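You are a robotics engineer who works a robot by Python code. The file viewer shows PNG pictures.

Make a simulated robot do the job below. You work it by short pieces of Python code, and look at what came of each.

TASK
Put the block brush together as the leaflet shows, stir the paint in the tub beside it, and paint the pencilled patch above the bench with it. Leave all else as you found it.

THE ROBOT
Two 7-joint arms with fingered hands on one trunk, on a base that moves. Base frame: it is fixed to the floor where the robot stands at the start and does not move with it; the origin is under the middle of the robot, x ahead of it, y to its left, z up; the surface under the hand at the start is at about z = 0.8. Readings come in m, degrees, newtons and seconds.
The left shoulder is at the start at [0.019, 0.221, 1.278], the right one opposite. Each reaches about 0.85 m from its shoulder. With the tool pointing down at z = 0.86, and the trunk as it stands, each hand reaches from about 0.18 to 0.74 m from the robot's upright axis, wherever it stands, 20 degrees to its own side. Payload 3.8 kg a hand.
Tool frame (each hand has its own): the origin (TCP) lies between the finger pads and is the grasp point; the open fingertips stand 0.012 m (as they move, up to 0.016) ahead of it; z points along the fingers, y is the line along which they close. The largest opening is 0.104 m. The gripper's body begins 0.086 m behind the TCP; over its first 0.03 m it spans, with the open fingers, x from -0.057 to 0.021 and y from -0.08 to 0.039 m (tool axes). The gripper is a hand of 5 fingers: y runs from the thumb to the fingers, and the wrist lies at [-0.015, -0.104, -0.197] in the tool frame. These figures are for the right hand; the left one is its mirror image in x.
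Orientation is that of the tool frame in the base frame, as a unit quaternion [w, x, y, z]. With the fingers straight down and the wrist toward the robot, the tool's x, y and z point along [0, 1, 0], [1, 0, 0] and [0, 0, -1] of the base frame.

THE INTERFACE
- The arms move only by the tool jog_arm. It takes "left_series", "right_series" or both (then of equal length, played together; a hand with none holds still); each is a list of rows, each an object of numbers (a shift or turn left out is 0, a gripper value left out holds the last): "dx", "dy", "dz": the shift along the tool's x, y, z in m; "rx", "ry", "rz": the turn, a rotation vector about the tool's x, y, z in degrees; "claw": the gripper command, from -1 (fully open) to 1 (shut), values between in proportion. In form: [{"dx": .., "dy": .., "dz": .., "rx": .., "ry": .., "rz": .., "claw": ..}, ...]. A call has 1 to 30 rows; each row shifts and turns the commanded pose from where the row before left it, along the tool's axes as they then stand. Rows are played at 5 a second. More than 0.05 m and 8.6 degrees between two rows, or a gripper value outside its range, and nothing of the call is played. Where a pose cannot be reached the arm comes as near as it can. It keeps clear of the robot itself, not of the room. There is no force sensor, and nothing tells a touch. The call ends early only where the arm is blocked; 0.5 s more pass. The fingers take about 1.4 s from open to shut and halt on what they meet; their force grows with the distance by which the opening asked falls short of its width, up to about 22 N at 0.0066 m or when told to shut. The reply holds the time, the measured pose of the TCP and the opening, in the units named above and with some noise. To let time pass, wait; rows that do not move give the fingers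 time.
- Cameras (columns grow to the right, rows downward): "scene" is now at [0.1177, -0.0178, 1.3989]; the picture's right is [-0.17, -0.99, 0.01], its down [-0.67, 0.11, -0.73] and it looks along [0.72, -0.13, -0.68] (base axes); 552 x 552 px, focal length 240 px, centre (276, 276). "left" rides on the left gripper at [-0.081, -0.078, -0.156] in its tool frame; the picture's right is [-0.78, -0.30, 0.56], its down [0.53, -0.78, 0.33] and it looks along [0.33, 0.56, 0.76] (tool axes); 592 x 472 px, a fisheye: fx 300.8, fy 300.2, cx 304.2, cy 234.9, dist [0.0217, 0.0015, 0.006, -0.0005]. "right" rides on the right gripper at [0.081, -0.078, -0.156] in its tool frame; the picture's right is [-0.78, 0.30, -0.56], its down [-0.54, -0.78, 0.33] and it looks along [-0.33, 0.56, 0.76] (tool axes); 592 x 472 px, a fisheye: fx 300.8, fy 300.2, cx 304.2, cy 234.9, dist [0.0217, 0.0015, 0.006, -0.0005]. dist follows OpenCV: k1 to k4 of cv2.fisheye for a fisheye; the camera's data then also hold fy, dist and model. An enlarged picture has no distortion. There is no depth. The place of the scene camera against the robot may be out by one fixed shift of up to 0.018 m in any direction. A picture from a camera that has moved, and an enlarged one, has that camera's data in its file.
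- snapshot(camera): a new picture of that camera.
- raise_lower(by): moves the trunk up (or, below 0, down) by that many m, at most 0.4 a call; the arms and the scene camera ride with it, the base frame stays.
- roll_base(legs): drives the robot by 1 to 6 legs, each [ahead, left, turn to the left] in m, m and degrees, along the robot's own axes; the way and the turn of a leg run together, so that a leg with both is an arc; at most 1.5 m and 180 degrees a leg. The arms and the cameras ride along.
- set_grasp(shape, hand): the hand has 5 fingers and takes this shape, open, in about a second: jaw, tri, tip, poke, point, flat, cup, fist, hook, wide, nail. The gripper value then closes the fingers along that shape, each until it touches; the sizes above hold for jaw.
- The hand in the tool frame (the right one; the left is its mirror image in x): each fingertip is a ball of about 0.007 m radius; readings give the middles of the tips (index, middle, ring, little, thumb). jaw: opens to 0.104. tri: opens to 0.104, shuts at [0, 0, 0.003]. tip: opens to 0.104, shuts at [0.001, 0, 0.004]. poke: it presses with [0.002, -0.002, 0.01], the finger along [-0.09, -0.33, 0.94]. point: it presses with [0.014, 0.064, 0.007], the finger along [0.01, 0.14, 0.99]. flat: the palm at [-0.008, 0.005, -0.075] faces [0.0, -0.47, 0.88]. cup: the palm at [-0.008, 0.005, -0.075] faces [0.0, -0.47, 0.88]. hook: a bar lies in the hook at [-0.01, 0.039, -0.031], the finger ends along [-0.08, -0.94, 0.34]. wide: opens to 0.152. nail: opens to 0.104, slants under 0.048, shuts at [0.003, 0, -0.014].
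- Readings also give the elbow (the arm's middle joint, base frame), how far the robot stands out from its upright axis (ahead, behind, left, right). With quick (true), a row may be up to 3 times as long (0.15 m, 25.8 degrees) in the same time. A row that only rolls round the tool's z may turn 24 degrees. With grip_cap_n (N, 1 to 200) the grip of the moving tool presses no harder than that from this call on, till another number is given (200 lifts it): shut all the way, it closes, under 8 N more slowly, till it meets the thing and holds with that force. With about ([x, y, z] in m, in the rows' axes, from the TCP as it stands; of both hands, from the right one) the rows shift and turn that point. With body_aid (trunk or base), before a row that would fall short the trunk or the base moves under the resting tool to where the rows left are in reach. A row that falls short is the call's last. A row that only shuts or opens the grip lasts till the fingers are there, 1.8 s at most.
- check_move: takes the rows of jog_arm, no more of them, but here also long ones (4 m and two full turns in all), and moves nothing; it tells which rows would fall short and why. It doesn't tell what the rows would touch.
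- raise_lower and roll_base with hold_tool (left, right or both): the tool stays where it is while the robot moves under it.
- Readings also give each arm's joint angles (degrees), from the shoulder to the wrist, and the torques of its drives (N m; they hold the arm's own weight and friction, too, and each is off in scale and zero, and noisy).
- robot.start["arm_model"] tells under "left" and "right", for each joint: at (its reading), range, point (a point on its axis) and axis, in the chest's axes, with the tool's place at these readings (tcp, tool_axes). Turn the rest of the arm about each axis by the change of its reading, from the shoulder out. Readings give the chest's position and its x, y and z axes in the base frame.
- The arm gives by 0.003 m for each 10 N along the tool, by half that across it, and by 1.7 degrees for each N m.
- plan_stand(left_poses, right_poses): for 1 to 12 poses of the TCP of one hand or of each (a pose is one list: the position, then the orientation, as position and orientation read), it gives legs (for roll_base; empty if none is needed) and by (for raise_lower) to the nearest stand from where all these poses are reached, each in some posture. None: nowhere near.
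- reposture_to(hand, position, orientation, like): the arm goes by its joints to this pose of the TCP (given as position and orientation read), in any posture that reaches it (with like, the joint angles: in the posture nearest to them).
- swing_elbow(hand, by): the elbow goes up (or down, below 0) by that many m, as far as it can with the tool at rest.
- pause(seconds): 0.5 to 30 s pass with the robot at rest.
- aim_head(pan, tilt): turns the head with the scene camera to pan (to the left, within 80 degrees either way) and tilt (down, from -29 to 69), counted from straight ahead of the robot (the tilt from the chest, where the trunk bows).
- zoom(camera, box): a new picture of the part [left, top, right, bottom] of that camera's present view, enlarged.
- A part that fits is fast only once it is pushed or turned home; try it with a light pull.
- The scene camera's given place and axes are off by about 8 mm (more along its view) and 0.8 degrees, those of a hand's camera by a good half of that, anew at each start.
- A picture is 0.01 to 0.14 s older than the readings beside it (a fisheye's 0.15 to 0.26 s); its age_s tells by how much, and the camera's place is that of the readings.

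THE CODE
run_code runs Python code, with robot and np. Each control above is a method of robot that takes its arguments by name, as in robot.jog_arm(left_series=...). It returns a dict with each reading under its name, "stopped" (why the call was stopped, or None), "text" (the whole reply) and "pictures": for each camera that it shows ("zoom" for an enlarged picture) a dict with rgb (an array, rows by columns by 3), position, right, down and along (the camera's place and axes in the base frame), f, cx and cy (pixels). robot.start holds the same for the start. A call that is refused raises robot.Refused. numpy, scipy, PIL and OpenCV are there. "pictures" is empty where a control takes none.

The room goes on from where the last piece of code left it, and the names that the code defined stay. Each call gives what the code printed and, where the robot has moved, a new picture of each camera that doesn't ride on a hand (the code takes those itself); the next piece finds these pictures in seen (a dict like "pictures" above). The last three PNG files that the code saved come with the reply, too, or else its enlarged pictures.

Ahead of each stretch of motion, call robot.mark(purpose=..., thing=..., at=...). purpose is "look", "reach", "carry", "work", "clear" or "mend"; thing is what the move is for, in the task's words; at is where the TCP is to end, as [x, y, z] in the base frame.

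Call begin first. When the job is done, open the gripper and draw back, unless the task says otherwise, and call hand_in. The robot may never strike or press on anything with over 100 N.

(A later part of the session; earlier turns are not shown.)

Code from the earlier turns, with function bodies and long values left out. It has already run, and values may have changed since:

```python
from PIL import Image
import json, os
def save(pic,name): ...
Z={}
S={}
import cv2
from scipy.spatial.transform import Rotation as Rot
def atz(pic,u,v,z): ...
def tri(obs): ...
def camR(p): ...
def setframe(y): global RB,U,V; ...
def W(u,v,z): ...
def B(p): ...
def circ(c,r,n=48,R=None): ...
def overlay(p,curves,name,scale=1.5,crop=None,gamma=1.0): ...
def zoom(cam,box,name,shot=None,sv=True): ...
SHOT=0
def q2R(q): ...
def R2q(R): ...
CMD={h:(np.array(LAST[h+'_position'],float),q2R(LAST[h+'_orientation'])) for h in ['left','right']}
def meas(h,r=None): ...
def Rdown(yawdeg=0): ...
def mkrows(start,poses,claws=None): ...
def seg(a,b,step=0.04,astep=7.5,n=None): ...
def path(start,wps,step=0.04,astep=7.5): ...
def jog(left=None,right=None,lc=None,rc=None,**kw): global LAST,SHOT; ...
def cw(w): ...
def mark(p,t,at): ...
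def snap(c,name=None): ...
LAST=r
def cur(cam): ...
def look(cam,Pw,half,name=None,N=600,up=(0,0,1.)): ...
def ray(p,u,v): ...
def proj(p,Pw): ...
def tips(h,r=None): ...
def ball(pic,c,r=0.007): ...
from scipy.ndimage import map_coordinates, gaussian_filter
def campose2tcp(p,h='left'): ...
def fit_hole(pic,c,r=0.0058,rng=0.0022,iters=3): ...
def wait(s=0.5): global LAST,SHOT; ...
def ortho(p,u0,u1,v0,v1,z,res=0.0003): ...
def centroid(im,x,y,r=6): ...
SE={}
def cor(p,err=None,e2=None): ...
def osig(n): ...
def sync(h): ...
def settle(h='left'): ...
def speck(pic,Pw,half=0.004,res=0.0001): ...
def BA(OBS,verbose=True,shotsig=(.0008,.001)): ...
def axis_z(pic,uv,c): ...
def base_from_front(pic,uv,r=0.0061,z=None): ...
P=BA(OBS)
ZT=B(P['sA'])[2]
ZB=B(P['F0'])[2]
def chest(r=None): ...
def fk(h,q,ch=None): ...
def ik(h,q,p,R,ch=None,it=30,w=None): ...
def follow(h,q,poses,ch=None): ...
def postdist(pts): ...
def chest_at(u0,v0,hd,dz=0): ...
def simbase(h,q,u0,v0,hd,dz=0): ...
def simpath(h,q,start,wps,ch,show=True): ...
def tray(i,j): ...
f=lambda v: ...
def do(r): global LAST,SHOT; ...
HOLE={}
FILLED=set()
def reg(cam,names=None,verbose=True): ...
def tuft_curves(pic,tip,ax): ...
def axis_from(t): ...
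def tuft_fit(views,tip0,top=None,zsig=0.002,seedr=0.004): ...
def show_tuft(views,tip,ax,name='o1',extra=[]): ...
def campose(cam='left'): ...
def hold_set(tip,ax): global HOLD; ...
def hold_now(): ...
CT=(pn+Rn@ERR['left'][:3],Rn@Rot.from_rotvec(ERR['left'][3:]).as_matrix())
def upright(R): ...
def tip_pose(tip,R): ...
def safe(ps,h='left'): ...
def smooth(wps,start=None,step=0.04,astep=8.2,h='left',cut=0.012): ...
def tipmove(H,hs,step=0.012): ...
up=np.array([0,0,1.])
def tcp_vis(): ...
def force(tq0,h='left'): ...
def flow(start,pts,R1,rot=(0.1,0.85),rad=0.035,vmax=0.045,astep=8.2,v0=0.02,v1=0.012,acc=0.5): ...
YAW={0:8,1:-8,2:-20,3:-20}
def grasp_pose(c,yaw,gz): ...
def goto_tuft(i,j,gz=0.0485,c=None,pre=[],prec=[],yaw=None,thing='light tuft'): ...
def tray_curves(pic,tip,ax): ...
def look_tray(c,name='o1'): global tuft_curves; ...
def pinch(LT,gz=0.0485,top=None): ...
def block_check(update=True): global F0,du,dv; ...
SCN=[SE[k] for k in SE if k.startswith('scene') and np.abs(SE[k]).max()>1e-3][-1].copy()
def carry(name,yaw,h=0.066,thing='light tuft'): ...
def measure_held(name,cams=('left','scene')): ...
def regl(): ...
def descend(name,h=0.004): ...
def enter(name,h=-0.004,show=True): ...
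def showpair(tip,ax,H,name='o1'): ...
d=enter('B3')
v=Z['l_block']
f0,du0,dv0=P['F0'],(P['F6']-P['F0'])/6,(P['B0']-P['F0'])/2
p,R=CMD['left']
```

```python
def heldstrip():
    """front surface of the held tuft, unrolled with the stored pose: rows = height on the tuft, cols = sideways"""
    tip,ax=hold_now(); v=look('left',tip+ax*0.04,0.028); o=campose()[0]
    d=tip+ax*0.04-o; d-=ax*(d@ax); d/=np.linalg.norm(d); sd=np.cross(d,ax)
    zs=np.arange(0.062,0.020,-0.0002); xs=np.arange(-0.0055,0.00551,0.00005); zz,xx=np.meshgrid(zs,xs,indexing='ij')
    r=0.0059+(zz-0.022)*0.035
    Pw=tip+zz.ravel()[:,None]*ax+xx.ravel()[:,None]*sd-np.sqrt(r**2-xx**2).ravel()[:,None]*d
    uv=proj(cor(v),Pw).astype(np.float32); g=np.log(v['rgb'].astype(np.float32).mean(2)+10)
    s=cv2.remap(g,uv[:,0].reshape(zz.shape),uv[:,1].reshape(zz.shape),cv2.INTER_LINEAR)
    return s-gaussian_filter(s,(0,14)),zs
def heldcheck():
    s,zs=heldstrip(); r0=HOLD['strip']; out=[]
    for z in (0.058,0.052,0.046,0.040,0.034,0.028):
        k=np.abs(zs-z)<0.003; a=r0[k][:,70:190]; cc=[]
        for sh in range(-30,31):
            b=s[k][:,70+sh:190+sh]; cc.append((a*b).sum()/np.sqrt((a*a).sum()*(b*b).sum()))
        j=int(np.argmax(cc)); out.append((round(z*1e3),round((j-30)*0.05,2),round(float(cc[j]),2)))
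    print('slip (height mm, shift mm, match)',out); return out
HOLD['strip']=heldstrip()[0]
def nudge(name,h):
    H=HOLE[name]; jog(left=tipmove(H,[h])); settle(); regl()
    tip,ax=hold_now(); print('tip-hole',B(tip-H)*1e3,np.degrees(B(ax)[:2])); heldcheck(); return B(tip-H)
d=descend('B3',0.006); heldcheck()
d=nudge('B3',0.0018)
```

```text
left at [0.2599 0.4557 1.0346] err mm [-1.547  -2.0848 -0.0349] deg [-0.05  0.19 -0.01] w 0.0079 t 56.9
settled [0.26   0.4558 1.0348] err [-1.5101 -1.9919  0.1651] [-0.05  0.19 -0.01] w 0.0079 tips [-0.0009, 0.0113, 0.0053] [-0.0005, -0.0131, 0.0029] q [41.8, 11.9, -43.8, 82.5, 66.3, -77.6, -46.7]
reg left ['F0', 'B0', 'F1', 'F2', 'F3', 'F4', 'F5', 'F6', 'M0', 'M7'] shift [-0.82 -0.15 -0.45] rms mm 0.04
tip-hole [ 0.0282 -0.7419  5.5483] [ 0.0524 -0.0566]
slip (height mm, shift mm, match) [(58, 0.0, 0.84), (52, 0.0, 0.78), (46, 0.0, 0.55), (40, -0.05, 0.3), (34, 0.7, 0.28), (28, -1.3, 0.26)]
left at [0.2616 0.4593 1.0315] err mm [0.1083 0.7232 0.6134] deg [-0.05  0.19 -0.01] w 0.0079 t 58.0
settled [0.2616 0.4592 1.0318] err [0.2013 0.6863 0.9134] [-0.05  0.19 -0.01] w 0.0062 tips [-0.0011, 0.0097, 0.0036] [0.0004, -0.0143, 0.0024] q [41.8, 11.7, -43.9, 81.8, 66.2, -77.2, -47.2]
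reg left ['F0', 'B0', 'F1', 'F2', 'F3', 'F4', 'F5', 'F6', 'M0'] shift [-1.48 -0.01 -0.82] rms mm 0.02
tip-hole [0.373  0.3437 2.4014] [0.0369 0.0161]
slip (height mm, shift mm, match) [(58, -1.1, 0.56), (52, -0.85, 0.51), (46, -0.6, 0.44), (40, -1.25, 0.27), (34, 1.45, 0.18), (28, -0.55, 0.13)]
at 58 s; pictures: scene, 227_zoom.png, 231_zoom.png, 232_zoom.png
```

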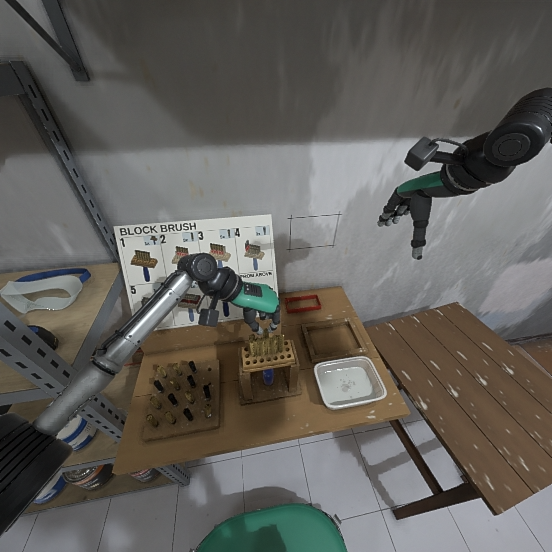

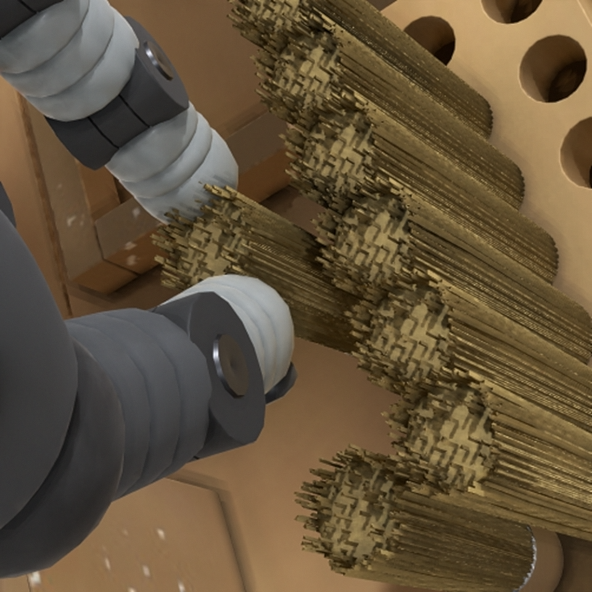

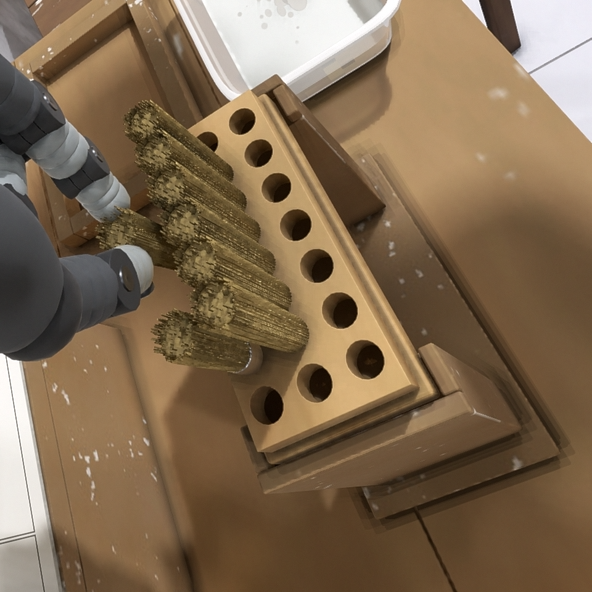

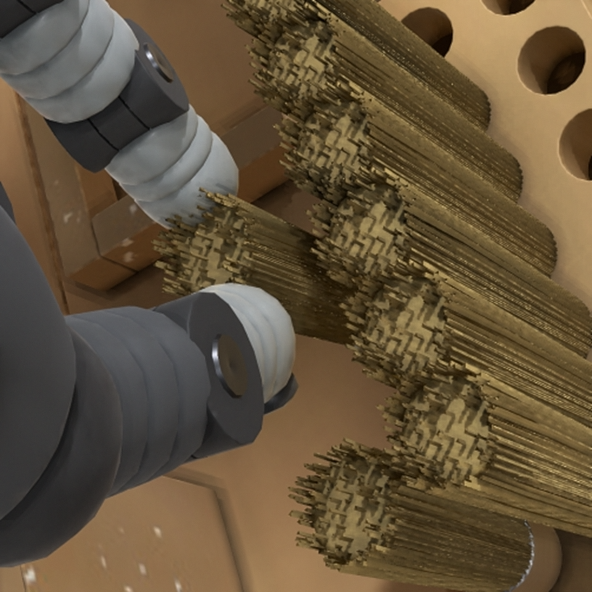

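```python
for k in range(3):
    r=wait(); print(r['time_s'],r['left_gripper_width'],r['left_fingertips'][0],r['left_fingertips'][4],B(meas('left')[0]),r['left_joint torques']); regl(); print('tip',B(hold_now()[0]-HOLE['B3'])*1e3); heldcheck()
tip,ax=hold_now(); showpair(tip,ax,HOLE['B3'])
```

```text
59.0 0.0062 [-0.0011, 0.0097, 0.0036] [0.0004, -0.0143, 0.0024] [0.2616 0.4593 1.0317] [16.57, -1.98, 5.55, 6.54, 0.62, 0.58, -0.22]
reg left ['F0', 'B0', 'F1', 'F2', 'F3', 'F4', 'F5', 'F6', 'M0', 'M7'] shift [-1.52  0.09 -0.87] rms mm 0.03
tip [0.2706 0.3068 2.3217]
slip (height mm, shift mm, match) [(58, -1.25, 0.52), (52, -0.95, 0.47), (46, -0.7, 0.39), (40, -1.3, 0.31), (34, -0.6, 0.17), (28, -0.5, 0.12)]
59.5 0.0062 [-0.0011, 0.0097, 0.0036] [0.0004, -0.0143, 0.0024] [0.2616 0.4593 1.0317] [16.36, -2.02, 5.4, 6.83, 0.71, 0.59, -0.25]
reg left ['F0', 'B0', 'F1', 'F2', 'F3', 'F4', 'F5', 'F6', 'M0', 'M7'] shift [-1.44  0.   -0.85] rms mm 0.03
tip [0.2676 0.3724 2.3345]
slip (height mm, shift mm, match) [(58, -1.25, 0.51), (52, -0.95, 0.47), (46, -0.7, 0.39), (40, -1.25, 0.32), (34, -0.55, 0.19), (28, -0.5, 0.13)]
60.0 0.0063 [-0.0011, 0.0097, 0.0036] [0.0003, -0.0138, 0.0043] [0.2616 0.4593 1.0317] [16.43, -1.87, 6.02, 6.5, 0.56, 0.55, -0.29]
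reg left ['F0', 'B0', 'F1', 'F2', 'F3', 'F4', 'F5', 'F6', 'M0', 'M7'] shift [-1.45 -0.   -0.84] rms mm 0.02
tip [0.2738 0.3718 2.3507]
slip (height mm, shift mm, match) [(58, -1.0, 0.5), (52, -0.65, 0.5), (46, -0.35, 0.38), (40, -1.05, 0.21), (34, -0.6, 0.22), (28, -0.5, 0.12)]
at 60 s; pictures: scene, o1.png
```

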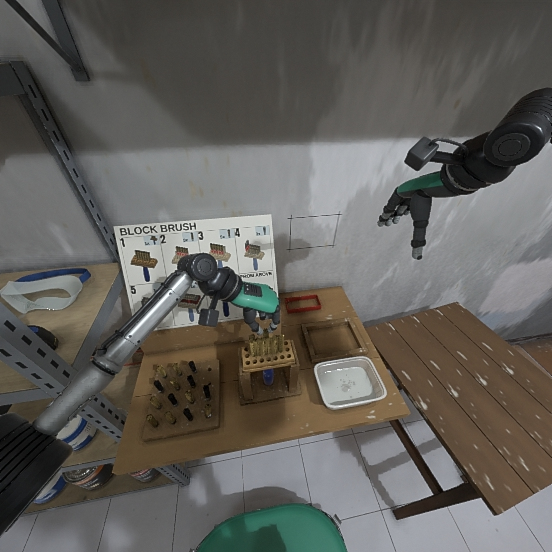

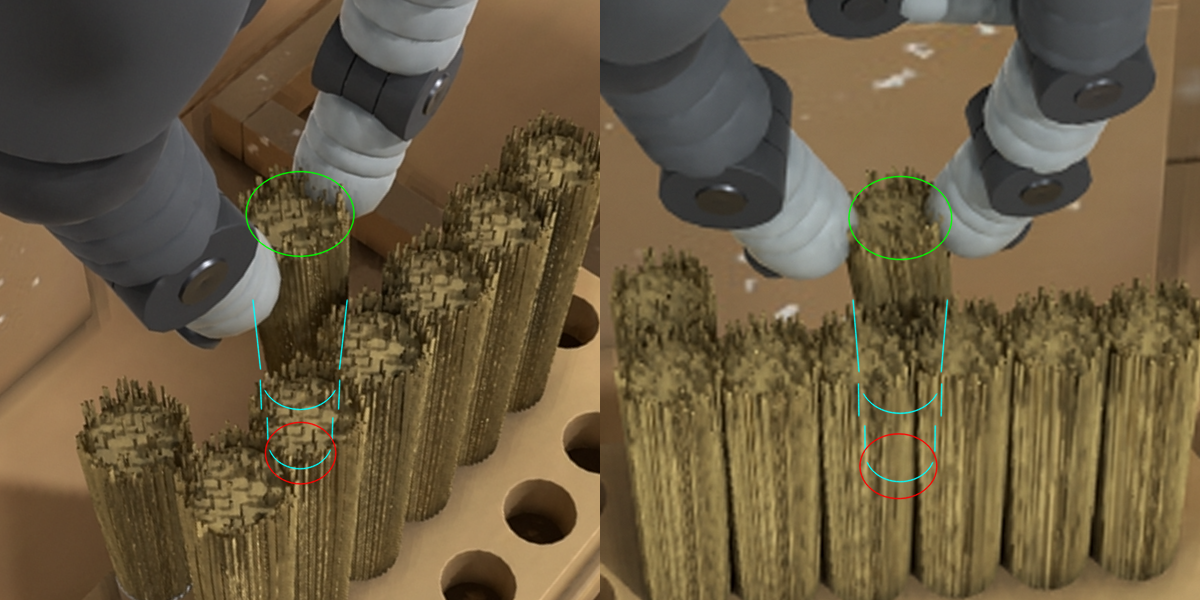

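```python
import glob
print(sorted(glob.glob('*zoom.png'))[-30:])
print(Image.open('227_zoom.png').info)
def heldzoom():
    z=zoom('left',[282,255,372,345],'tmp',sv=False); return dict(rgb=z['rgb'],f=z['f'],cx=z['cx'],cy=z['cy'])
def bandp(z):
    g=np.log(z['rgb'].astype(np.float32).mean(2)+8); s=z['f']/1800
    a=gaussian_filter(g,1.0*s)-gaussian_filter(g,4*s); return a/np.sqrt(gaussian_filter(a*a,10*s)+0.02**2)
def samp(z,g,Pc): return map_coordinates(g,[z['f']*Pc[:,1]/Pc[:,2]+z['cy'],z['f']*Pc[:,0]/Pc[:,2]+z['cx']],order=1,mode='nearest')
def track(zlo=0.040,dbg=None):
    """pose of the held tuft now, from its visible top, against the reference picture"""
    ref=HOLD['ref']; tip,ax=ref['tip_c'],ref['ax_c']; z=heldzoom(); g0=bandp(ref['z']); g1=bandp(z)
    c=tip+ax*0.055; d=c-ax*(c@ax); d/=np.linalg.norm(d); sd=np.cross(d,ax)
    xx,yy=np.meshgrid(np.arange(-5,5,0.12)*1e-3,np.arange(-5.5,5.5,0.12)*1e-3); k=(xx**2+yy**2<0.0052**2)&(xx>-0.003)&(xx+yy<0.004)
    top=tip+ax*0.060+xx[k][:,None]*sd+yy[k][:,None]*d
    zz,xx=np.meshgrid(np.arange(zlo,0.057,0.0002),np.arange(0.0,5.2,0.08)*1e-3); zz=zz.ravel();xx=xx.ravel(); r=0.0059+(zz-0.022)*0.035
    side=tip+zz[:,None]*ax+xx[:,None]*sd-np.sqrt(r**2-xx**2)[:,None]*d
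    Pc=np.vstack([top,side]); a=samp(ref['z'],g0,Pc); nt=len(top); T=CT[1].T
    def mv(x,Q): return c+(Q-c)@Rot.from_rotvec(T@np.array([x[3],x[4],x[5]])/55).as_matrix().T+T@x[:3]*1e-3
    def ncc(x,gg):
        b=samp(z,gg,mv(x,Pc)); f=lambda a,b:(a@b)/np.sqrt((a@a)*(b@b)); return f(a[:nt],b[:nt]),f(a[nt:],b[nt:])
    def cost(x,gg): return -sum(ncc(x,gg))+0.01*(x[2]/0.3)**2+0.01*(x[4]/0.4)**2
    from scipy.optimize import minimize
    T2=[np.array([a_,b_,0,0,0,0]) for a_ in np.arange(-1.5,1.6,0.2) for b_ in np.arange(-2,2.1,0.2)]
    x=max(T2,key=lambda x:ncc(x,g1)[0]); c1=T@np.array([1.,0,0])
    C=[x+np.array([0,-rx*5/55,0,rx,0,rz]) for rx in np.arange(-6,6.1,0.5) for rz in np.arange(-8,8.1,1)]
    C.sort(key=lambda x:cost(x,g1)); best=None
    for x in C[:4]:
        r=minimize(cost,x,args=(g1,),method='Nelder-Mead',options=dict(initial_simplex=np.vstack([x,x+np.diag([.15,.15,.1,.5,.2,1])]),xatol=0.01,fatol=1e-4,maxfev=500))
        if best is None or r.fun<best.fun: best=r
    x=best.x; t2=mv(x,tip[None])[0]; a2=(mv(x,(tip+ax*0.05)[None])[0]-t2)/0.05
    print('track',x.round(2),'ncc',np.round(ncc(x,g1),2),'tip moved (tool)',(CT[1]@(t2-tip)*1e3).round(2))
    HOLD.update(tip_c=t2,ax_c=a2,tip_t=CT[0]+CT[1]@t2,ax_t=CT[1]@a2)
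    if dbg:
        ims=[]
        for zz_,Q in((ref['z'],Pc),(z,mv(x,Pc))):
            im=zz_['rgb'].copy(); uv=np.stack([zz_['f']*Q[:,0]/Q[:,2]+zz_['cx'],zz_['f']*Q[:,1]/Q[:,2]+zz_['cy']],1)
            for part in(uv[:nt],uv[nt:]): cv2.polylines(im,[cv2.convexHull(part.astype(np.int32))],True,(0,255,255),1)
            ims.append(im)
        Image.fromarray(np.concatenate(ims,1)).save(dbg+'.png')
    return ncc(x,g1)
```

```text
[]
Traceback (most recent call last):
  File "code51", line 4, in <module>
    print(Image.open('227_zoom.png').info)
          ~~~~~~~~~~^^^^^^^^^^^^^^^^
FileNotFoundError: [Errno 2] No such file or directory: '227_zoom.png'
at 60 s; pictures: none, as the robot has not moved
```

```python
import glob
print(os.getcwd(),os.listdir('.')[:60])
print([k for k in S if k.startswith('left')][-8:],SHOT, seen.keys())
```

```text
/workdir/runs/start0 ['l1.png', 'leaf2.png', 'o3.png', 'now.json', 'l1_tray.png', '.link', 'left0.png', 'r1.png', 'tray.png', 's_t1.png', 'l_step3.png', 'leaf.png', 'r_tub.png', '.new', 'l2_blk.png', '.mark', 'rightb.png', 'l_leaf.png', '.shown', 'l3_tray.png', 'block.png', 'o1.png', 'l1_blk.png', 'right0.png', 'l1_block.png', 'printed.txt', 'leaf3.png', 's_leaf12.png', 'l_band.png', 'o2.png', 's_blk.png', 'pics', 'l_tray.png', 'l_block.png', 'r_block.png', 'l5_tray.png', 's_above.png', 'l_icon.png']
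['left42', 'left44', 'left46', 'left48', 'left50', 'left51', 'left52', 'left53'] 53 dict_keys(['scene'])
at 60 s; pictures: none, as the robot has not moved
```

```python
fn=glob.glob('pics/227_zoom.png')[0]; im=Image.open(fn); print(im.info)
def heldzoom():
    z=zoom('left',[282,255,372,345],'tmp',sv=False); return dict(rgb=z['rgb'],f=z['f'],cx=z['cx'],cy=z['cy'])
def bandp(z):
    g=np.log(z['rgb'].astype(np.float32).mean(2)+8); s=z['f']/1800
    a=gaussian_filter(g,1.0*s)-gaussian_filter(g,4*s); return a/np.sqrt(gaussian_filter(a*a,10*s)+0.02**2)
def samp(z,g,Pc): return map_coordinates(g,[z['f']*Pc[:,1]/Pc[:,2]+z['cy'],z['f']*Pc[:,0]/Pc[:,2]+z['cx']],order=1,mode='nearest')
def track(zlo=0.042,dbg=None):
    ref=HOLD['ref']; tip,ax=ref['tip_c'],ref['ax_c']; z=heldzoom(); g0=bandp(ref['z']); g1=bandp(z)
    c=tip+ax*0.055; d=c-ax*(c@ax); d/=np.linalg.norm(d); sd=np.cross(d,ax)
    xx,yy=np.meshgrid(np.arange(-5,5,0.12)*1e-3,np.arange(-5.5,5.5,0.12)*1e-3); k=(xx**2+yy**2<0.0052**2)&(xx>-0.003)&(xx+yy<0.004)
    top=tip+ax*0.060+xx[k][:,None]*sd+yy[k][:,None]*d
    zz,xx=np.meshgrid(np.arange(zlo,0.057,0.0002),np.arange(-0.5,5.2,0.08)*1e-3); zz=zz.ravel();xx=xx.ravel(); r=0.0059+(zz-0.022)*0.035
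    side=tip+zz[:,None]*ax+xx[:,None]*sd-np.sqrt(r**2-xx**2)[:,None]*d
    Pc=np.vstack([top,side]); a=samp(ref['z'],g0,Pc); nt=len(top); T=CT[1].T
    def mv(x,Q): return c+(Q-c)@Rot.from_rotvec(T@np.array([x[3],x[4],x[5]])/55).as_matrix().T+T@x[:3]*1e-3
    def ncc(x,gg):
        b=samp(z,gg,mv(x,Pc)); f=lambda a,b:(a@b)/np.sqrt((a@a)*(b@b)); return f(a[:nt],b[:nt]),f(a[nt:],b[nt:])
    def cost(x,gg): return -sum(ncc(x,gg))+0.01*(x[2]/0.3)**2+0.01*(x[4]/0.4)**2
    from scipy.optimize import minimize
    T2=[np.array([a_,b_,0,0,0,0]) for a_ in np.arange(-1.6,1.61,0.2) for b_ in np.arange(-2,2.1,0.2)]
    x=max(T2,key=lambda x:ncc(x,g1)[0])
    C=[x+np.array([0,-rx*5/55,0,rx,0,rz]) for rx in np.arange(-6,6.1,0.5) for rz in np.arange(-8,8.1,1)]
    C.sort(key=lambda x:cost(x,g1)); best=None
    for x in C[:4]:
        r=minimize(cost,x,args=(g1,),method='Nelder-Mead',options=dict(initial_simplex=np.vstack([x,x+np.diag([.15,.15,.1,.5,.2,1])]),xatol=0.01,fatol=1e-4,maxfev=500))
        if best is None or r.fun<best.fun: best=r
    x=best.x; t2=mv(x,tip[None])[0]; a2=(mv(x,(tip+ax*0.05)[None])[0]-t2)/0.05
    print('track',x.round(2),'ncc',np.round(ncc(x,g1),2),'tip moved (tool)',(CT[1]@(t2-tip)*1e3).round(2))
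    HOLD.update(tip_c=t2,ax_c=a2,tip_t=CT[0]+CT[1]@t2,ax_t=CT[1]@a2)
    if dbg:
        ims=[]
        for zz_,Q in((ref['z'],Pc),(z,mv(x,Pc))):
            im=zz_['rgb'].copy(); uv=np.stack([zz_['f']*Q[:,0]/Q[:,2]+zz_['cx'],zz_['f']*Q[:,1]/Q[:,2]+zz_['cy']],1)
            for part in(uv[:nt],uv[nt:]): cv2.polylines(im,[cv2.convexHull(part.astype(np.int32))],True,(0,255,255),1)
            ims.append(im)
        Image.fromarray(np.concatenate(ims,1)).save(dbg+'.png')
    return ncc(x,g1)
heldstrip(); zt=Z['tmp']; print(zt['f'],zt['cx'],zt['cy'])
```

```text
{}
1585.0 194.6 -32.8
at 60 s; pictures: 250_zoom.png
```

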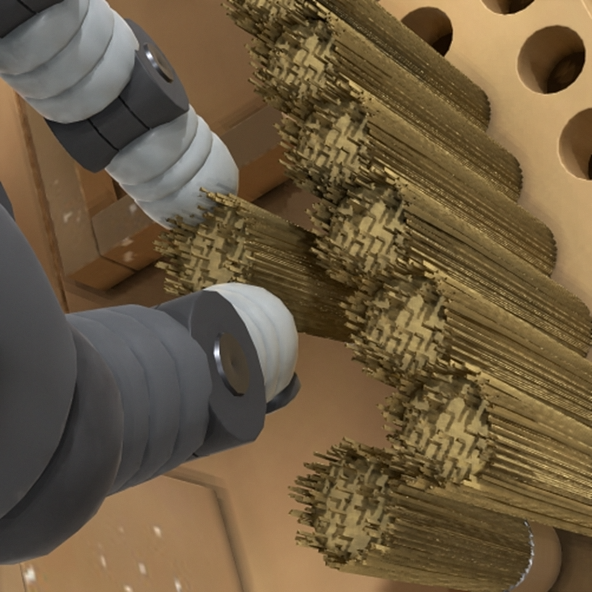

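```python
HOLD['ref']=dict(z=dict(rgb=np.array(im.convert('RGB')),f=zt['f'],cx=zt['cx'],cy=zt['cy']),tip_c=HOLD['tip_c'].copy(),ax_c=HOLD['ax_c'].copy())
track(dbg='o2')
H=HOLE['B3']; tip,ax=hold_now(); print('tip-hole',B(tip-H)*1e3,np.degrees(B(ax)[:2]))
reg('scene',[n for n in HOLE if n[0]!='B']); SCN=SE[cur('scene')['shot']].copy()
v=look('scene',tip+ax*0.052,0.018)
sides=[np.array([tip+ax*z+U*s*(0.0059+(z-0.022)*0.035) for z in (0.035,0.06)]) for s in(-1,1)]
overlay(v,sides+[circ(tip+ax*0.06,0.007)],'o1',scale=1);
```

```text
track [ 0.02 -0.82  0.03 -3.85  0.28  1.92] ncc [0.82 0.54] tip moved (tool) [0.37 3.04 0.16]
tip-hole [3.3197 0.7409 2.3955] [-3.9738 -0.3401]
reg scene ['F0', 'F1', 'F2', 'F3', 'F4', 'F5', 'F6', 'M0', 'M7'] shift [ 1.61 -1.6  -0.37] rms mm 0.03
at 60 s; pictures: o2.png, o1.png
```

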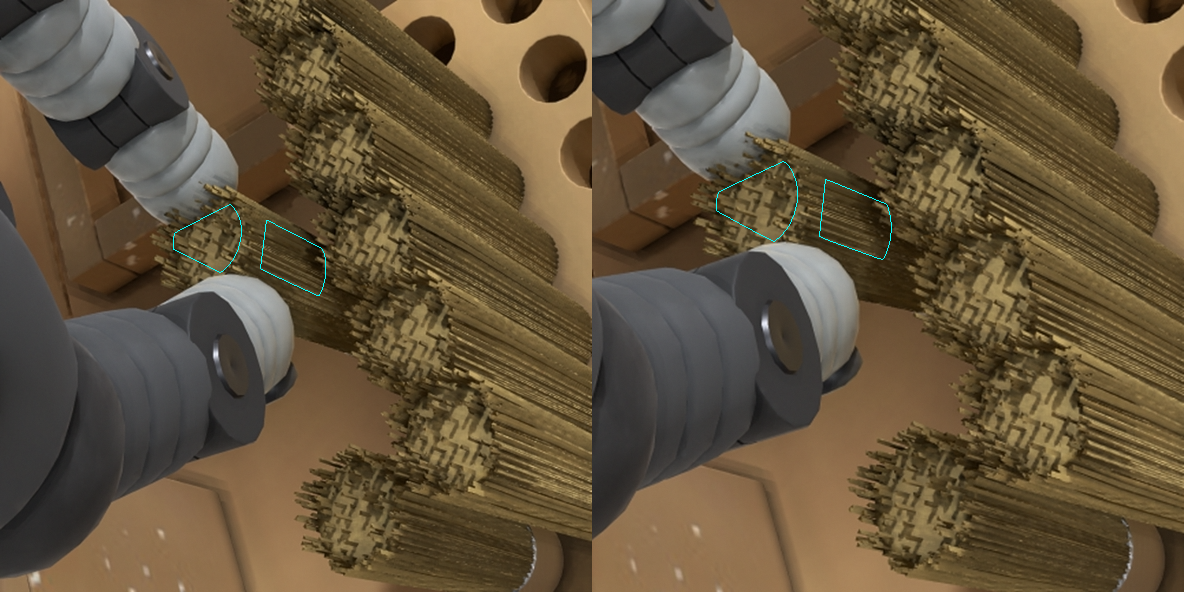

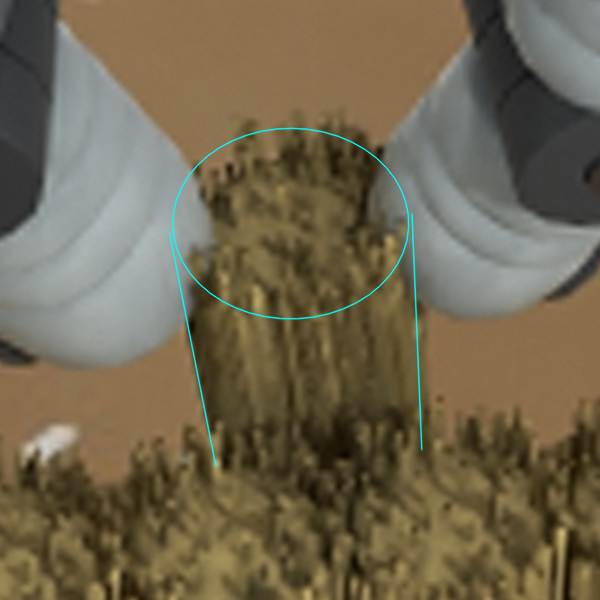

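```python
def where(name,tr=True):
    regl()
    if tr: track()
    tip,ax=hold_now(); d=B(tip-HOLE[name]); print('tip-hole',(d*1e3).round(2),'tilt',np.degrees(B(ax)[:2]).round(2)); return d
def aim(name,hs,level=True):
    H=HOLE[name]; tip,ax=hold_now(); p,R=CMD['left']
    w=np.cross(ax,[0,0,1.])
    if not level or np.linalg.norm(w)<np.radians(1.2): w*=0
    dR=Rot.from_rotvec(w).as_matrix(); tv=tcp_vis(); arm=dR@(tip-tv)
    jog(left=[(H+[0,0,z]-arm+p-tv,dR@R) for z in hs]); settle()
def insert(name,depth=-0.004,tries=3,tol=0.00045,tr=True):
    for k in range(tries):
        d=where(name,tr)
        if np.hypot(d[0],d[1])<tol:
            aim(name,[depth],level=False); return where(name,tr)
        aim(name,[0.0022])
    print('not centred'); return where(name,tr)
aim('B3',[0.0025])
d=insert('B3')
tip,ax=hold_now(); showpair(tip,ax,HOLE['B3'])
```

```text
left at [0.2614 0.4579 1.0304] err mm [-0.7707 -0.2417 -0.5717] deg [-0.26  0.06 -0.02] w 0.0063 t 60.7
settled [0.2612 0.4578 1.0304] err [-1.0304 -0.3536 -0.5717] [-0.28 -0.06 -0.02] w 0.0063 tips [-0.0011, 0.0097, 0.0036] [0.0003, -0.0138, 0.0043] q [43.7, 10.7, -45.7, 80.8, 64.3, -79.2, -44.9]
reg left ['F0', 'B0', 'F1', 'F2', 'F3', 'F4', 'F5', 'F6', 'M0'] shift [-2.27 -0.85 -0.67] rms mm 0.02
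track [-0.13 -0.78 -0.01 -4.13  0.13  1.46] ncc [0.86 0.54] tip moved (tool) [0.04 3.35 0.12]
tip-hole [ 0.16 -0.91  2.24] tilt [-0.6  0.3]
left at [0.2596 0.4584 1.0306] err mm [-2.4454 -0.6323 -0.3352] deg [-0.28 -0.06 -0.02] w 0.0063 t 61.7
settled [0.2597 0.4584 1.0306] err [-2.3525 -0.6692 -0.3352] [-0.28 -0.06 -0.02] w 0.0063 tips [-0.0011, 0.0097, 0.0036] [0.0003, -0.0138, 0.0043] q [43.9, 10.7, -45.6, 80.6, 64.4, -79.3, -45.1]
reg left ['F0', 'B0', 'F1', 'F2', 'F3', 'F4', 'F5', 'F6', 'M0'] shift [-0.88 -0.89 -1.32] rms mm 0.02
track [-0.2  -0.82 -0.07 -4.16 -0.11  1.59] ncc [0.86 0.6 ] tip moved (tool) [-0.25  3.34  0.06]
tip-hole [-0.37  0.3   3.05] tilt [-0.52  0.36]
left at [0.2616 0.4571 1.0296] err mm [-0.861  -1.6444 -0.4869] deg [-0.28 -0.06 -0.02] w 0.0064 t 62.7
settled [0.2617 0.4572 1.0297] err [-0.7311 -1.5885 -0.3869] [-0.28 -0.06 -0.02] w 0.007 tips [-0.0012, 0.0101, 0.0046] [-0.0009, -0.0137, 0.0026] q [43.7, 10.6, -45.7, 80.6, 64.2, -79.1, -45.0]
reg left ['F0', 'B0', 'F1', 'F2', 'F3', 'F4', 'F5', 'F6', 'M0'] shift [-2.26 -0.51 -0.47] rms mm 0.02
track [-0.01 -0.05  0.1  -1.43  0.35  0.6 ] ncc [0.93 0.5 ] tip moved (tool) [0.38 1.38 0.18]
tip-hole [-1.16 -0.22  1.44] tilt [ 2.21 -0.04]
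left at [0.2604 0.4566 1.0301] err mm [-0.9129 -2.4117 -0.8396] deg [-0.26  0.17  0.09] w 0.007 t 63.8
settled [0.2606 0.4567 1.0297] err [-0.7461 -2.2628 -1.2396] [-0.24  0.29 -0.02] w 0.007 tips [-0.0012, 0.0101, 0.0046] [-0.0009, -0.0137, 0.0026] q [42.8, 11.2, -44.6, 80.9, 65.6, -78.3, -46.3]
not centred
reg left ['F0', 'B0', 'F1', 'F2', 'F3', 'F4', 'F5', 'F6', 'M0', 'M7'] shift [-0.99  0.23  0.29] rms mm 0.03
track [-0.09 -0.13  0.03 -1.19  0.14  0.51] ncc [0.95 0.69] tip moved (tool) [0.08 1.06 0.1 ]
tip-hole [-0.64  0.19  2.34] tilt [0.49 0.36]
at 64 s; pictures: scene, o1.png
```

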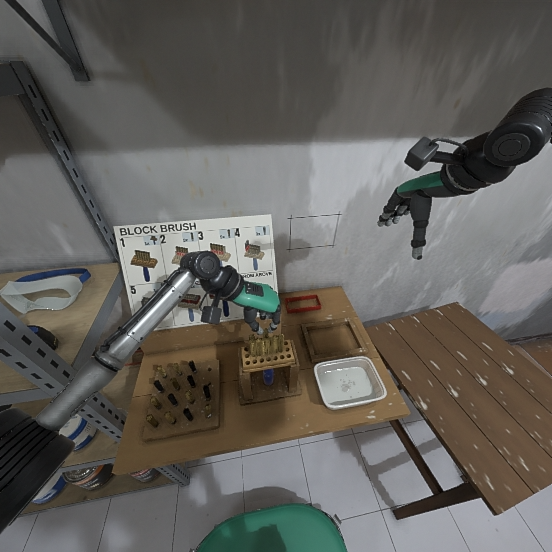

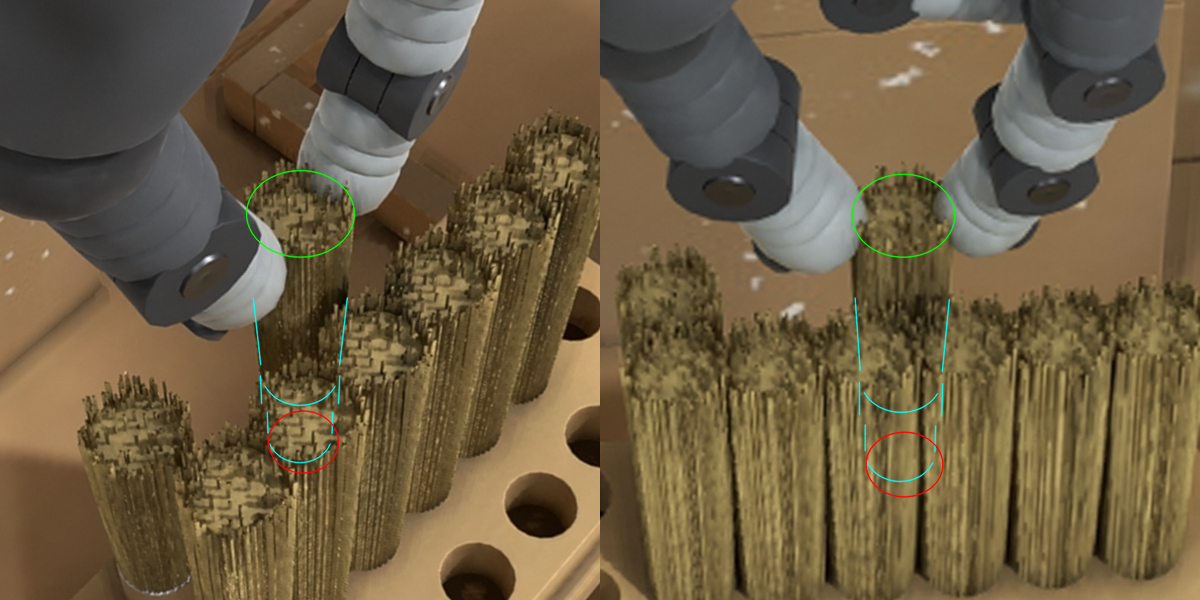

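```python
def plunge(name,depth=-0.004,gain=0.6):
    tip,ax=hold_now(); d=HOLE[name]-tip; p,R=CMD['left']
    lat=np.r_[d[:2]*gain,0]
    jog(left=[(p+lat+[0,0,d[2]+z],R) for z in (0.0,depth)]); settle()
plunge('B3'); d=where('B3')
tip,ax=hold_now(); showpair(tip,ax,HOLE['B3'])
```

```text
left at [0.2603 0.4571 1.0237] err mm [-1.43   -1.8163 -0.9021] deg [-0.24  0.29 -0.02] w 0.007 t 65.1
settled [0.2606 0.4573 1.0239] err [-1.1332 -1.6114 -0.7021] [-0.24  0.29 -0.02] w 0.007 tips [-0.0012, 0.0101, 0.0046] [-0.0009, -0.0137, 0.0026] q [42.4, 11.1, -44.8, 80.5, 65.4, -77.7, -46.8]
reg left ['F0', 'B0', 'F1', 'F2', 'F3', 'F4', 'F5', 'F6', 'M0', 'M7'] shift [-1.03 -0.67 -0.93] rms mm 0.04
track [-0.05 -0.08  0.07 -1.57  0.26  0.66] ncc [0.95 0.32] tip moved (tool) [0.25 1.49 0.15]
tip-hole [-0.28  0.02 -4.05] tilt [0.07 0.13]
at 66 s; pictures: scene, o1.png
```

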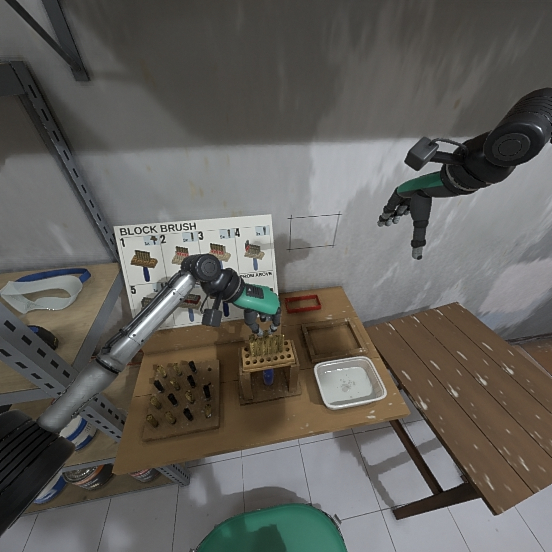

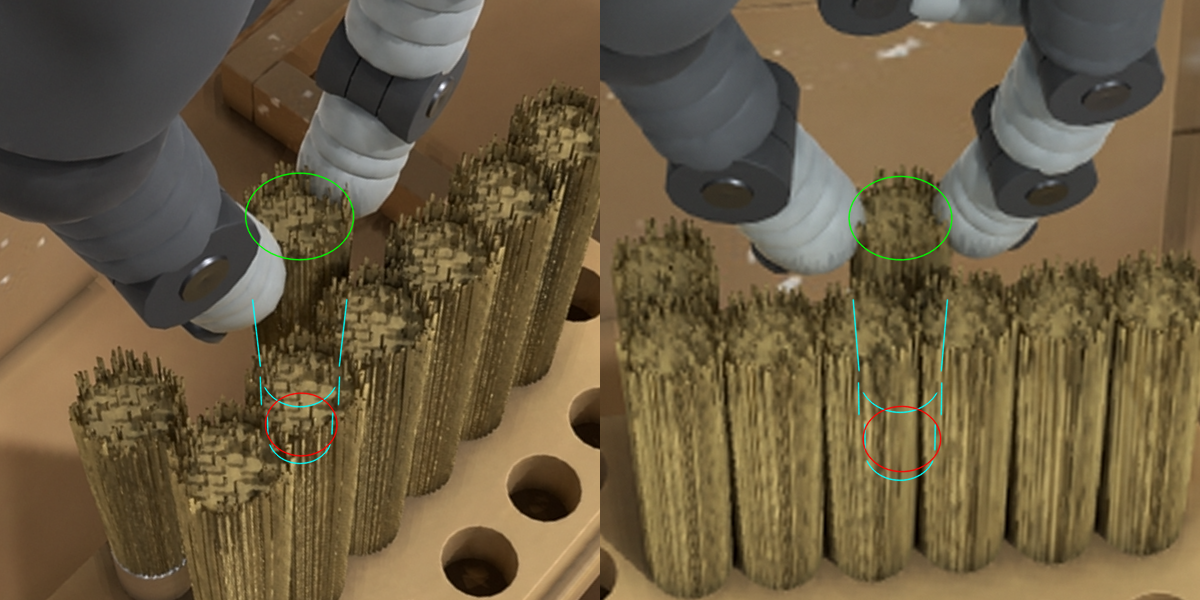

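```python
def release(name,w=0.019):
    global PRESS
    H=HOLE[name]; p,R=CMD['left']; e=p-tcp_vis(); PRESS=H+e+[0,0,0.0605]
    jog(left=[(p,R),(np.r_[p[:2],PRESS[2]+0.006],R)],lc=[cw(w),None]); settle(); regl()
    s=cur('scene'); SE.setdefault(s['shot'],SCN.copy())
    views=[look(c_,H+[0,0,0.035],0.036,N=480) for c_ in ('left','scene')]
    show_tuft(views,H-[0,0,0.0103],up,extra=[(circ(H+[0,0,0.0495],0.007),(0,255,0))])
def press(name,thing='light tuft',over=0.0075):
    H=HOLE[name]; p,R=CMD['left']; e=p-tcp_vis(); top=H+e+[0,0,0.0605]
    mark('work',thing,H+[0,0,0.058]); tq0=np.array(LAST['left_joint torques'])
    ps=[(p,R),(top+[0,0,0.001],R),(top-[0,0,0.003],R),(top-[0,0,over],R),(top-[0,0,over],R)]
    jog(left=ps,lc=[1.0,None,None,None,None],grip_cap_n=8)
    print('F',force(tq0),'tcp over hole',B(meas('left')[0]-H)*1e3,LAST['left_fingertips'][0],LAST['left_fingertips'][4]); FILLED.add(name)
release('B3')
```

```text
left at [0.2603 0.4594 1.0351] err mm [-1.3602  0.5236 -1.0298] deg [-0.24  0.29 -0.02] w 0.0186 t 67.4
settled [0.2604 0.4596 1.0348] err [-1.2863  0.7095 -1.3298] [-0.24  0.29 -0.02] w 0.0186 tips [-0.0003, 0.0181, 0.0041] [-0.0001, -0.0186, 0.0032] q [43.2, 11.1, -44.5, 81.3, 65.7, -78.8, -45.8]
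reg left ['F0', 'B0', 'F1', 'F2', 'F3', 'F4', 'F5', 'F6', 'M0'] shift [-0.21 -1.1   0.13] rms mm 0.03
at 68 s; pictures: scene, o1.png
```

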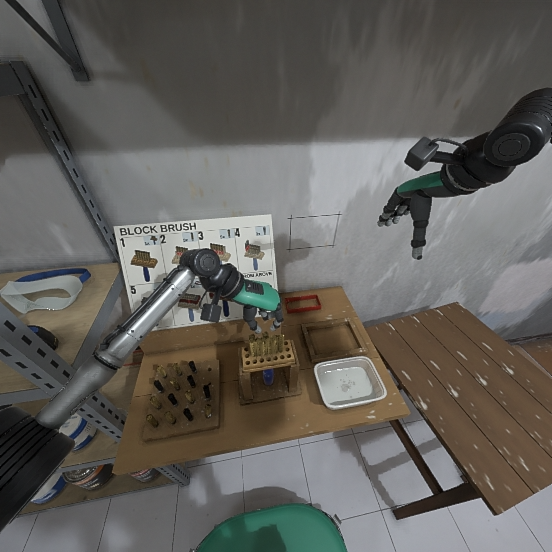

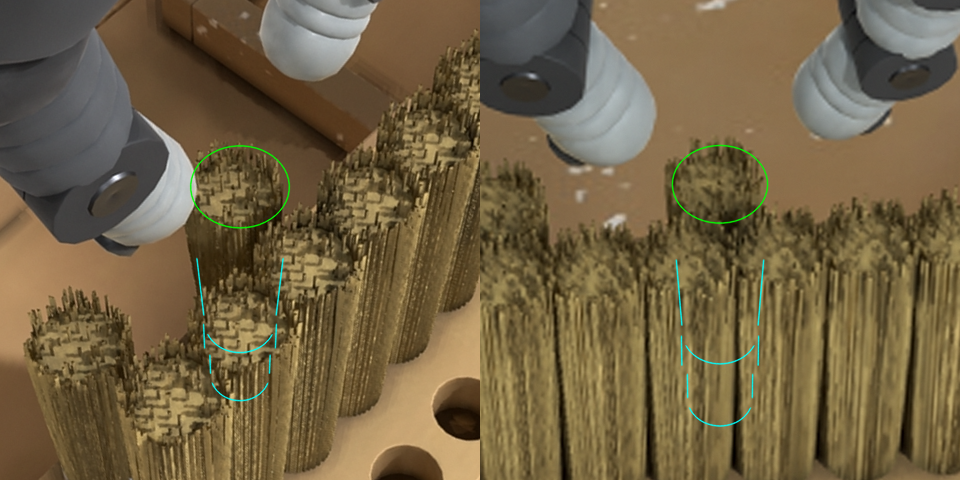

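```python
def goto_tuft(i,j,gz=0.0485,c=None,yaw=None,thing='light tuft'):
    c=tray(i,j) if c is None else c
    g,R=grasp_pose(c,YAW[j] if yaw is None else yaw,gz); g=g+W(*GBIAS); st=CMD['left']; b=B(st[0])
    zc=max(b[2],ZB+0.085)
    pts=[W(b[0],b[1],zc+0.004),W(0.15,(b[1]+c[1])/2,zc),g+[0,0,0.06],g]
    ps=flow(st,pts,R,rot=(0.05,0.88),rad=[0.012,0.04,0.04],v0=0.015)
    assert safe(ps)
    mark('reach',thing,g)
    jog(left=ps,lc=[None,cw(0.023)]+[None]*(len(ps)-2)); settle()
    return look_tray(c)
GBIAS=np.array([0.0,0.001,0.0])
press('B3')
LT=goto_tuft(2,2)
```

```text
left at [0.2609 0.4532 1.0268] err mm [ 0.5372 -3.1245  4.0434] deg [ 0.03 -0.11  0.1 ] w 0.0001 t 70.0
F [  1.1181   2.4869 -10.3103] tcp over hole [ 1.6953 -1.1651 58.3095] [-0.0021, 0.0044, 0.0043] [-0.0004, -0.0073, 0.0039]
post 0.150 ikerr 0.0000 [  1.  32. -30. 105.  18. -52.  16.]
left at [0.0504 0.4161 0.8716] err mm [-1.5412 -0.322   0.5009] deg [ 0.06  0.15 -0.07] w 0.0223 t 73.0
settled [0.0503 0.4162 0.8712] err [-1.6341 -0.2851  0.1009] [ 0.06  0.15 -0.07] w 0.0223 tips [-0.0004, 0.0175, 0.0038] [0.0004, -0.0193, 0.0028] q [0.2, 32.2, -29.2, 105.1, 18.0, -52.4, 16.0]
rim vs grid [-0.2628 -0.5348] tilt [-0.3033  0.8521] score 65 axis in tool [-2.9785 -0.8299] tcp z 46.913626567491875
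at 73 s; pictures: scene, o1.png
```

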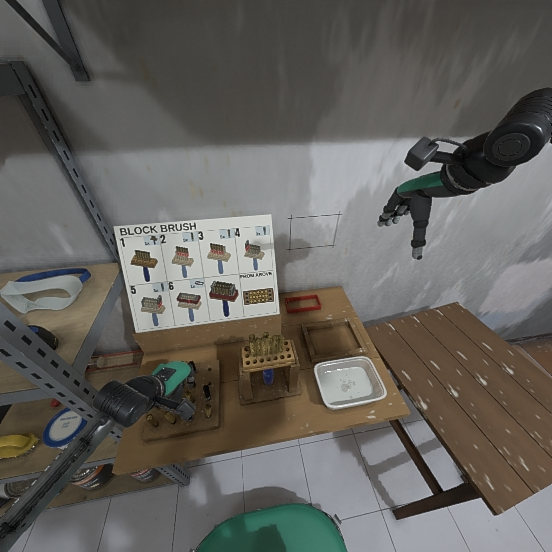

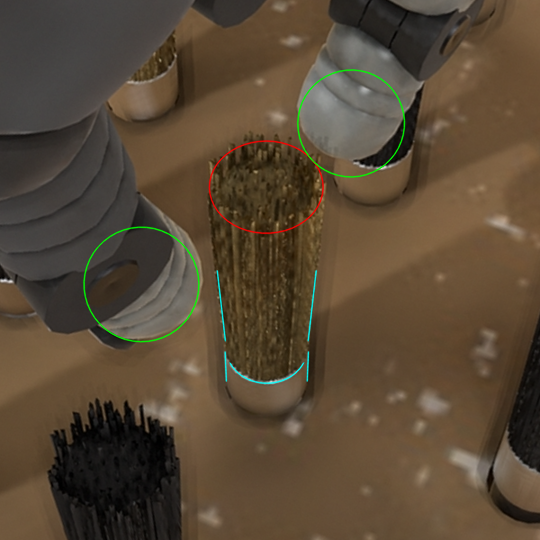

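```python
def blend():
    s=cur('left'); SE[s['shot']]=np.zeros(6); d=(meas('left')[0]-tcp_vis())/2; SE[s['shot']]=np.r_[camR(s).T@d,0,0,0]
_look_tray=look_tray
def look_tray(c,name='o1'):
    blend(); return _look_tray(c,name)
LT=look_tray(tray(2,2))
gap=pinch(LT)
jog(left=[CMD['left']],grip_cap_n=11); settle()
blend(); v=look('left',W(*tray(2,2),ZT+0.03),0.036,'o1',N=500)
```

```text
rim vs grid [-0.3101  0.2203] tilt [-0.1664 -0.4524] score 67 axis in tool [-2.5276 -0.4629] tcp z 47.75728549375246
corr [ 1.5796 -0.2392  0.7427]
left at [0.0528 0.4147 0.8711] err mm [-0.6669 -1.4893 -0.7418] deg [ 0.06  0.15 -0.07] w 0.0092 t 74.9
gap 0.0246 [-0.001   0.0117  0.0039] [ 0.0003 -0.0129  0.003 ]
left at [0.0529 0.4149 0.8712] err mm [-0.5929 -1.3035 -0.6418] deg [ 0.06  0.15 -0.07] w 0.0085 t 75.7
settled [0.0529 0.4148 0.8711] err [-0.6299 -1.3964 -0.7418] [ 0.06  0.15 -0.07] w 0.0085 tips [-0.0021, 0.0126, 0.0038] [-0.0007, -0.0115, 0.0037] q [0.2, 31.9, -29.3, 105.2, 17.7, -52.6, 16.1]
at 76 s; pictures: scene, o1.png
```

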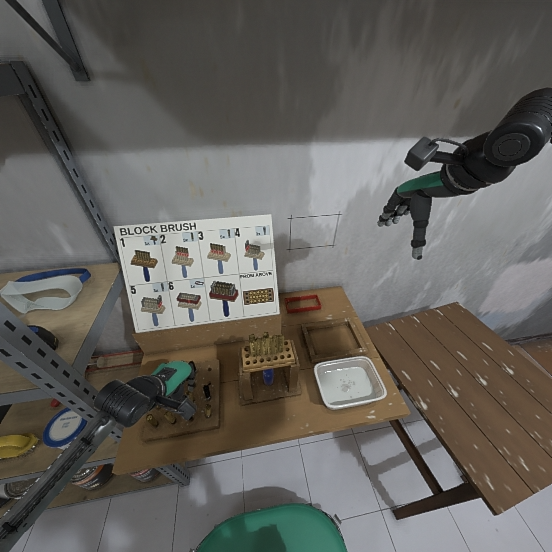

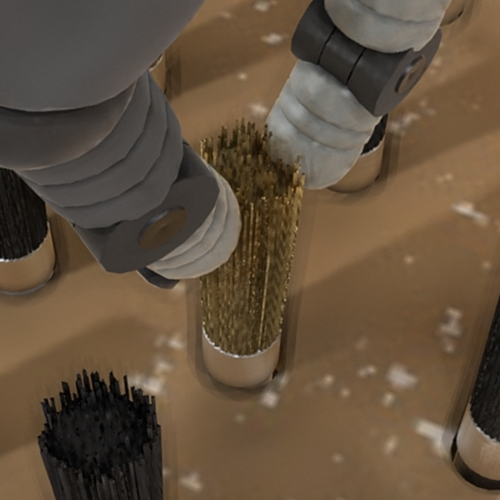

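```python
def carry(name,yaw,h=0.068,thing='light tuft'):
    H=HOLE[name]; R=Rdown(yaw); st=CMD['left']; b=B(st[0])
    end=H+[0,0,h]-R@np.array([-0.001,-0.002,0.0588])+W(0.0012,0.002,0.001); e=B(end); zc=ZB+0.058+0.075
    mark('carry',thing,H+[0,0,0.054])
    pts=[st[0]+[0,0,0.09],W(min(b[0]+0.07,0.15),(b[1]+e[1])/2,zc),end]
    ps=flow(st,pts,R,rot=(0.12,0.95),rad=[0.045,0.05],v0=0.008,v1=0.02)
    assert safe(ps)
    jog(left=ps); settle()
_mh=measure_held
def measure_held(name,cams=('left','scene')):
    _mh(name,cams); HOLD['ref']=dict(z=heldzoom(),tip_c=HOLD['tip_c'].copy(),ax_c=HOLD['ax_c'].copy())
carry('B5',-90); measure_held('B5')
```

```text
post 0.135 ikerr 0.0000 [ 51.   7. -47.  81.  65. -83. -38.]
left at [0.2953 0.4562 1.0958] err mm [ 0.1472 -1.6236 -0.4905] deg [ 0.02  0.11 -0.13] w 0.0074 t 79.2
settled [0.2951 0.4563 1.0955] err [-0.0017 -1.4567 -0.7905] [ 0.13  0.09 -0.01] w 0.0074 tips [-0.0021, 0.0126, 0.0038] [-0.0019, -0.0113, 0.0036] q [51.0, 6.7, -46.9, 81.5, 64.9, -83.1, -37.5]
reg left ['F0', 'B0', 'F1', 'F2', 'F3', 'F4', 'F5', 'F6', 'M0', 'M7'] shift [-2.06 -1.5  -1.32] rms mm 0.02
reg scene ['F0', 'B0', 'F1', 'F2', 'F3', 'F4', 'F5', 'F6', 'B6', 'M0', 'M7'] shift [ 1.63 -1.66 -0.46] rms mm 0.02
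held: tip in tool [-1.8863 -1.9914 59.5441] tilt [0.4052 2.0475]
score 162 tip-hole [ 0.2323 -1.3209 67.276 ] tilt [2.2823 0.3701]
at 80 s; pictures: scene, o1.png
```

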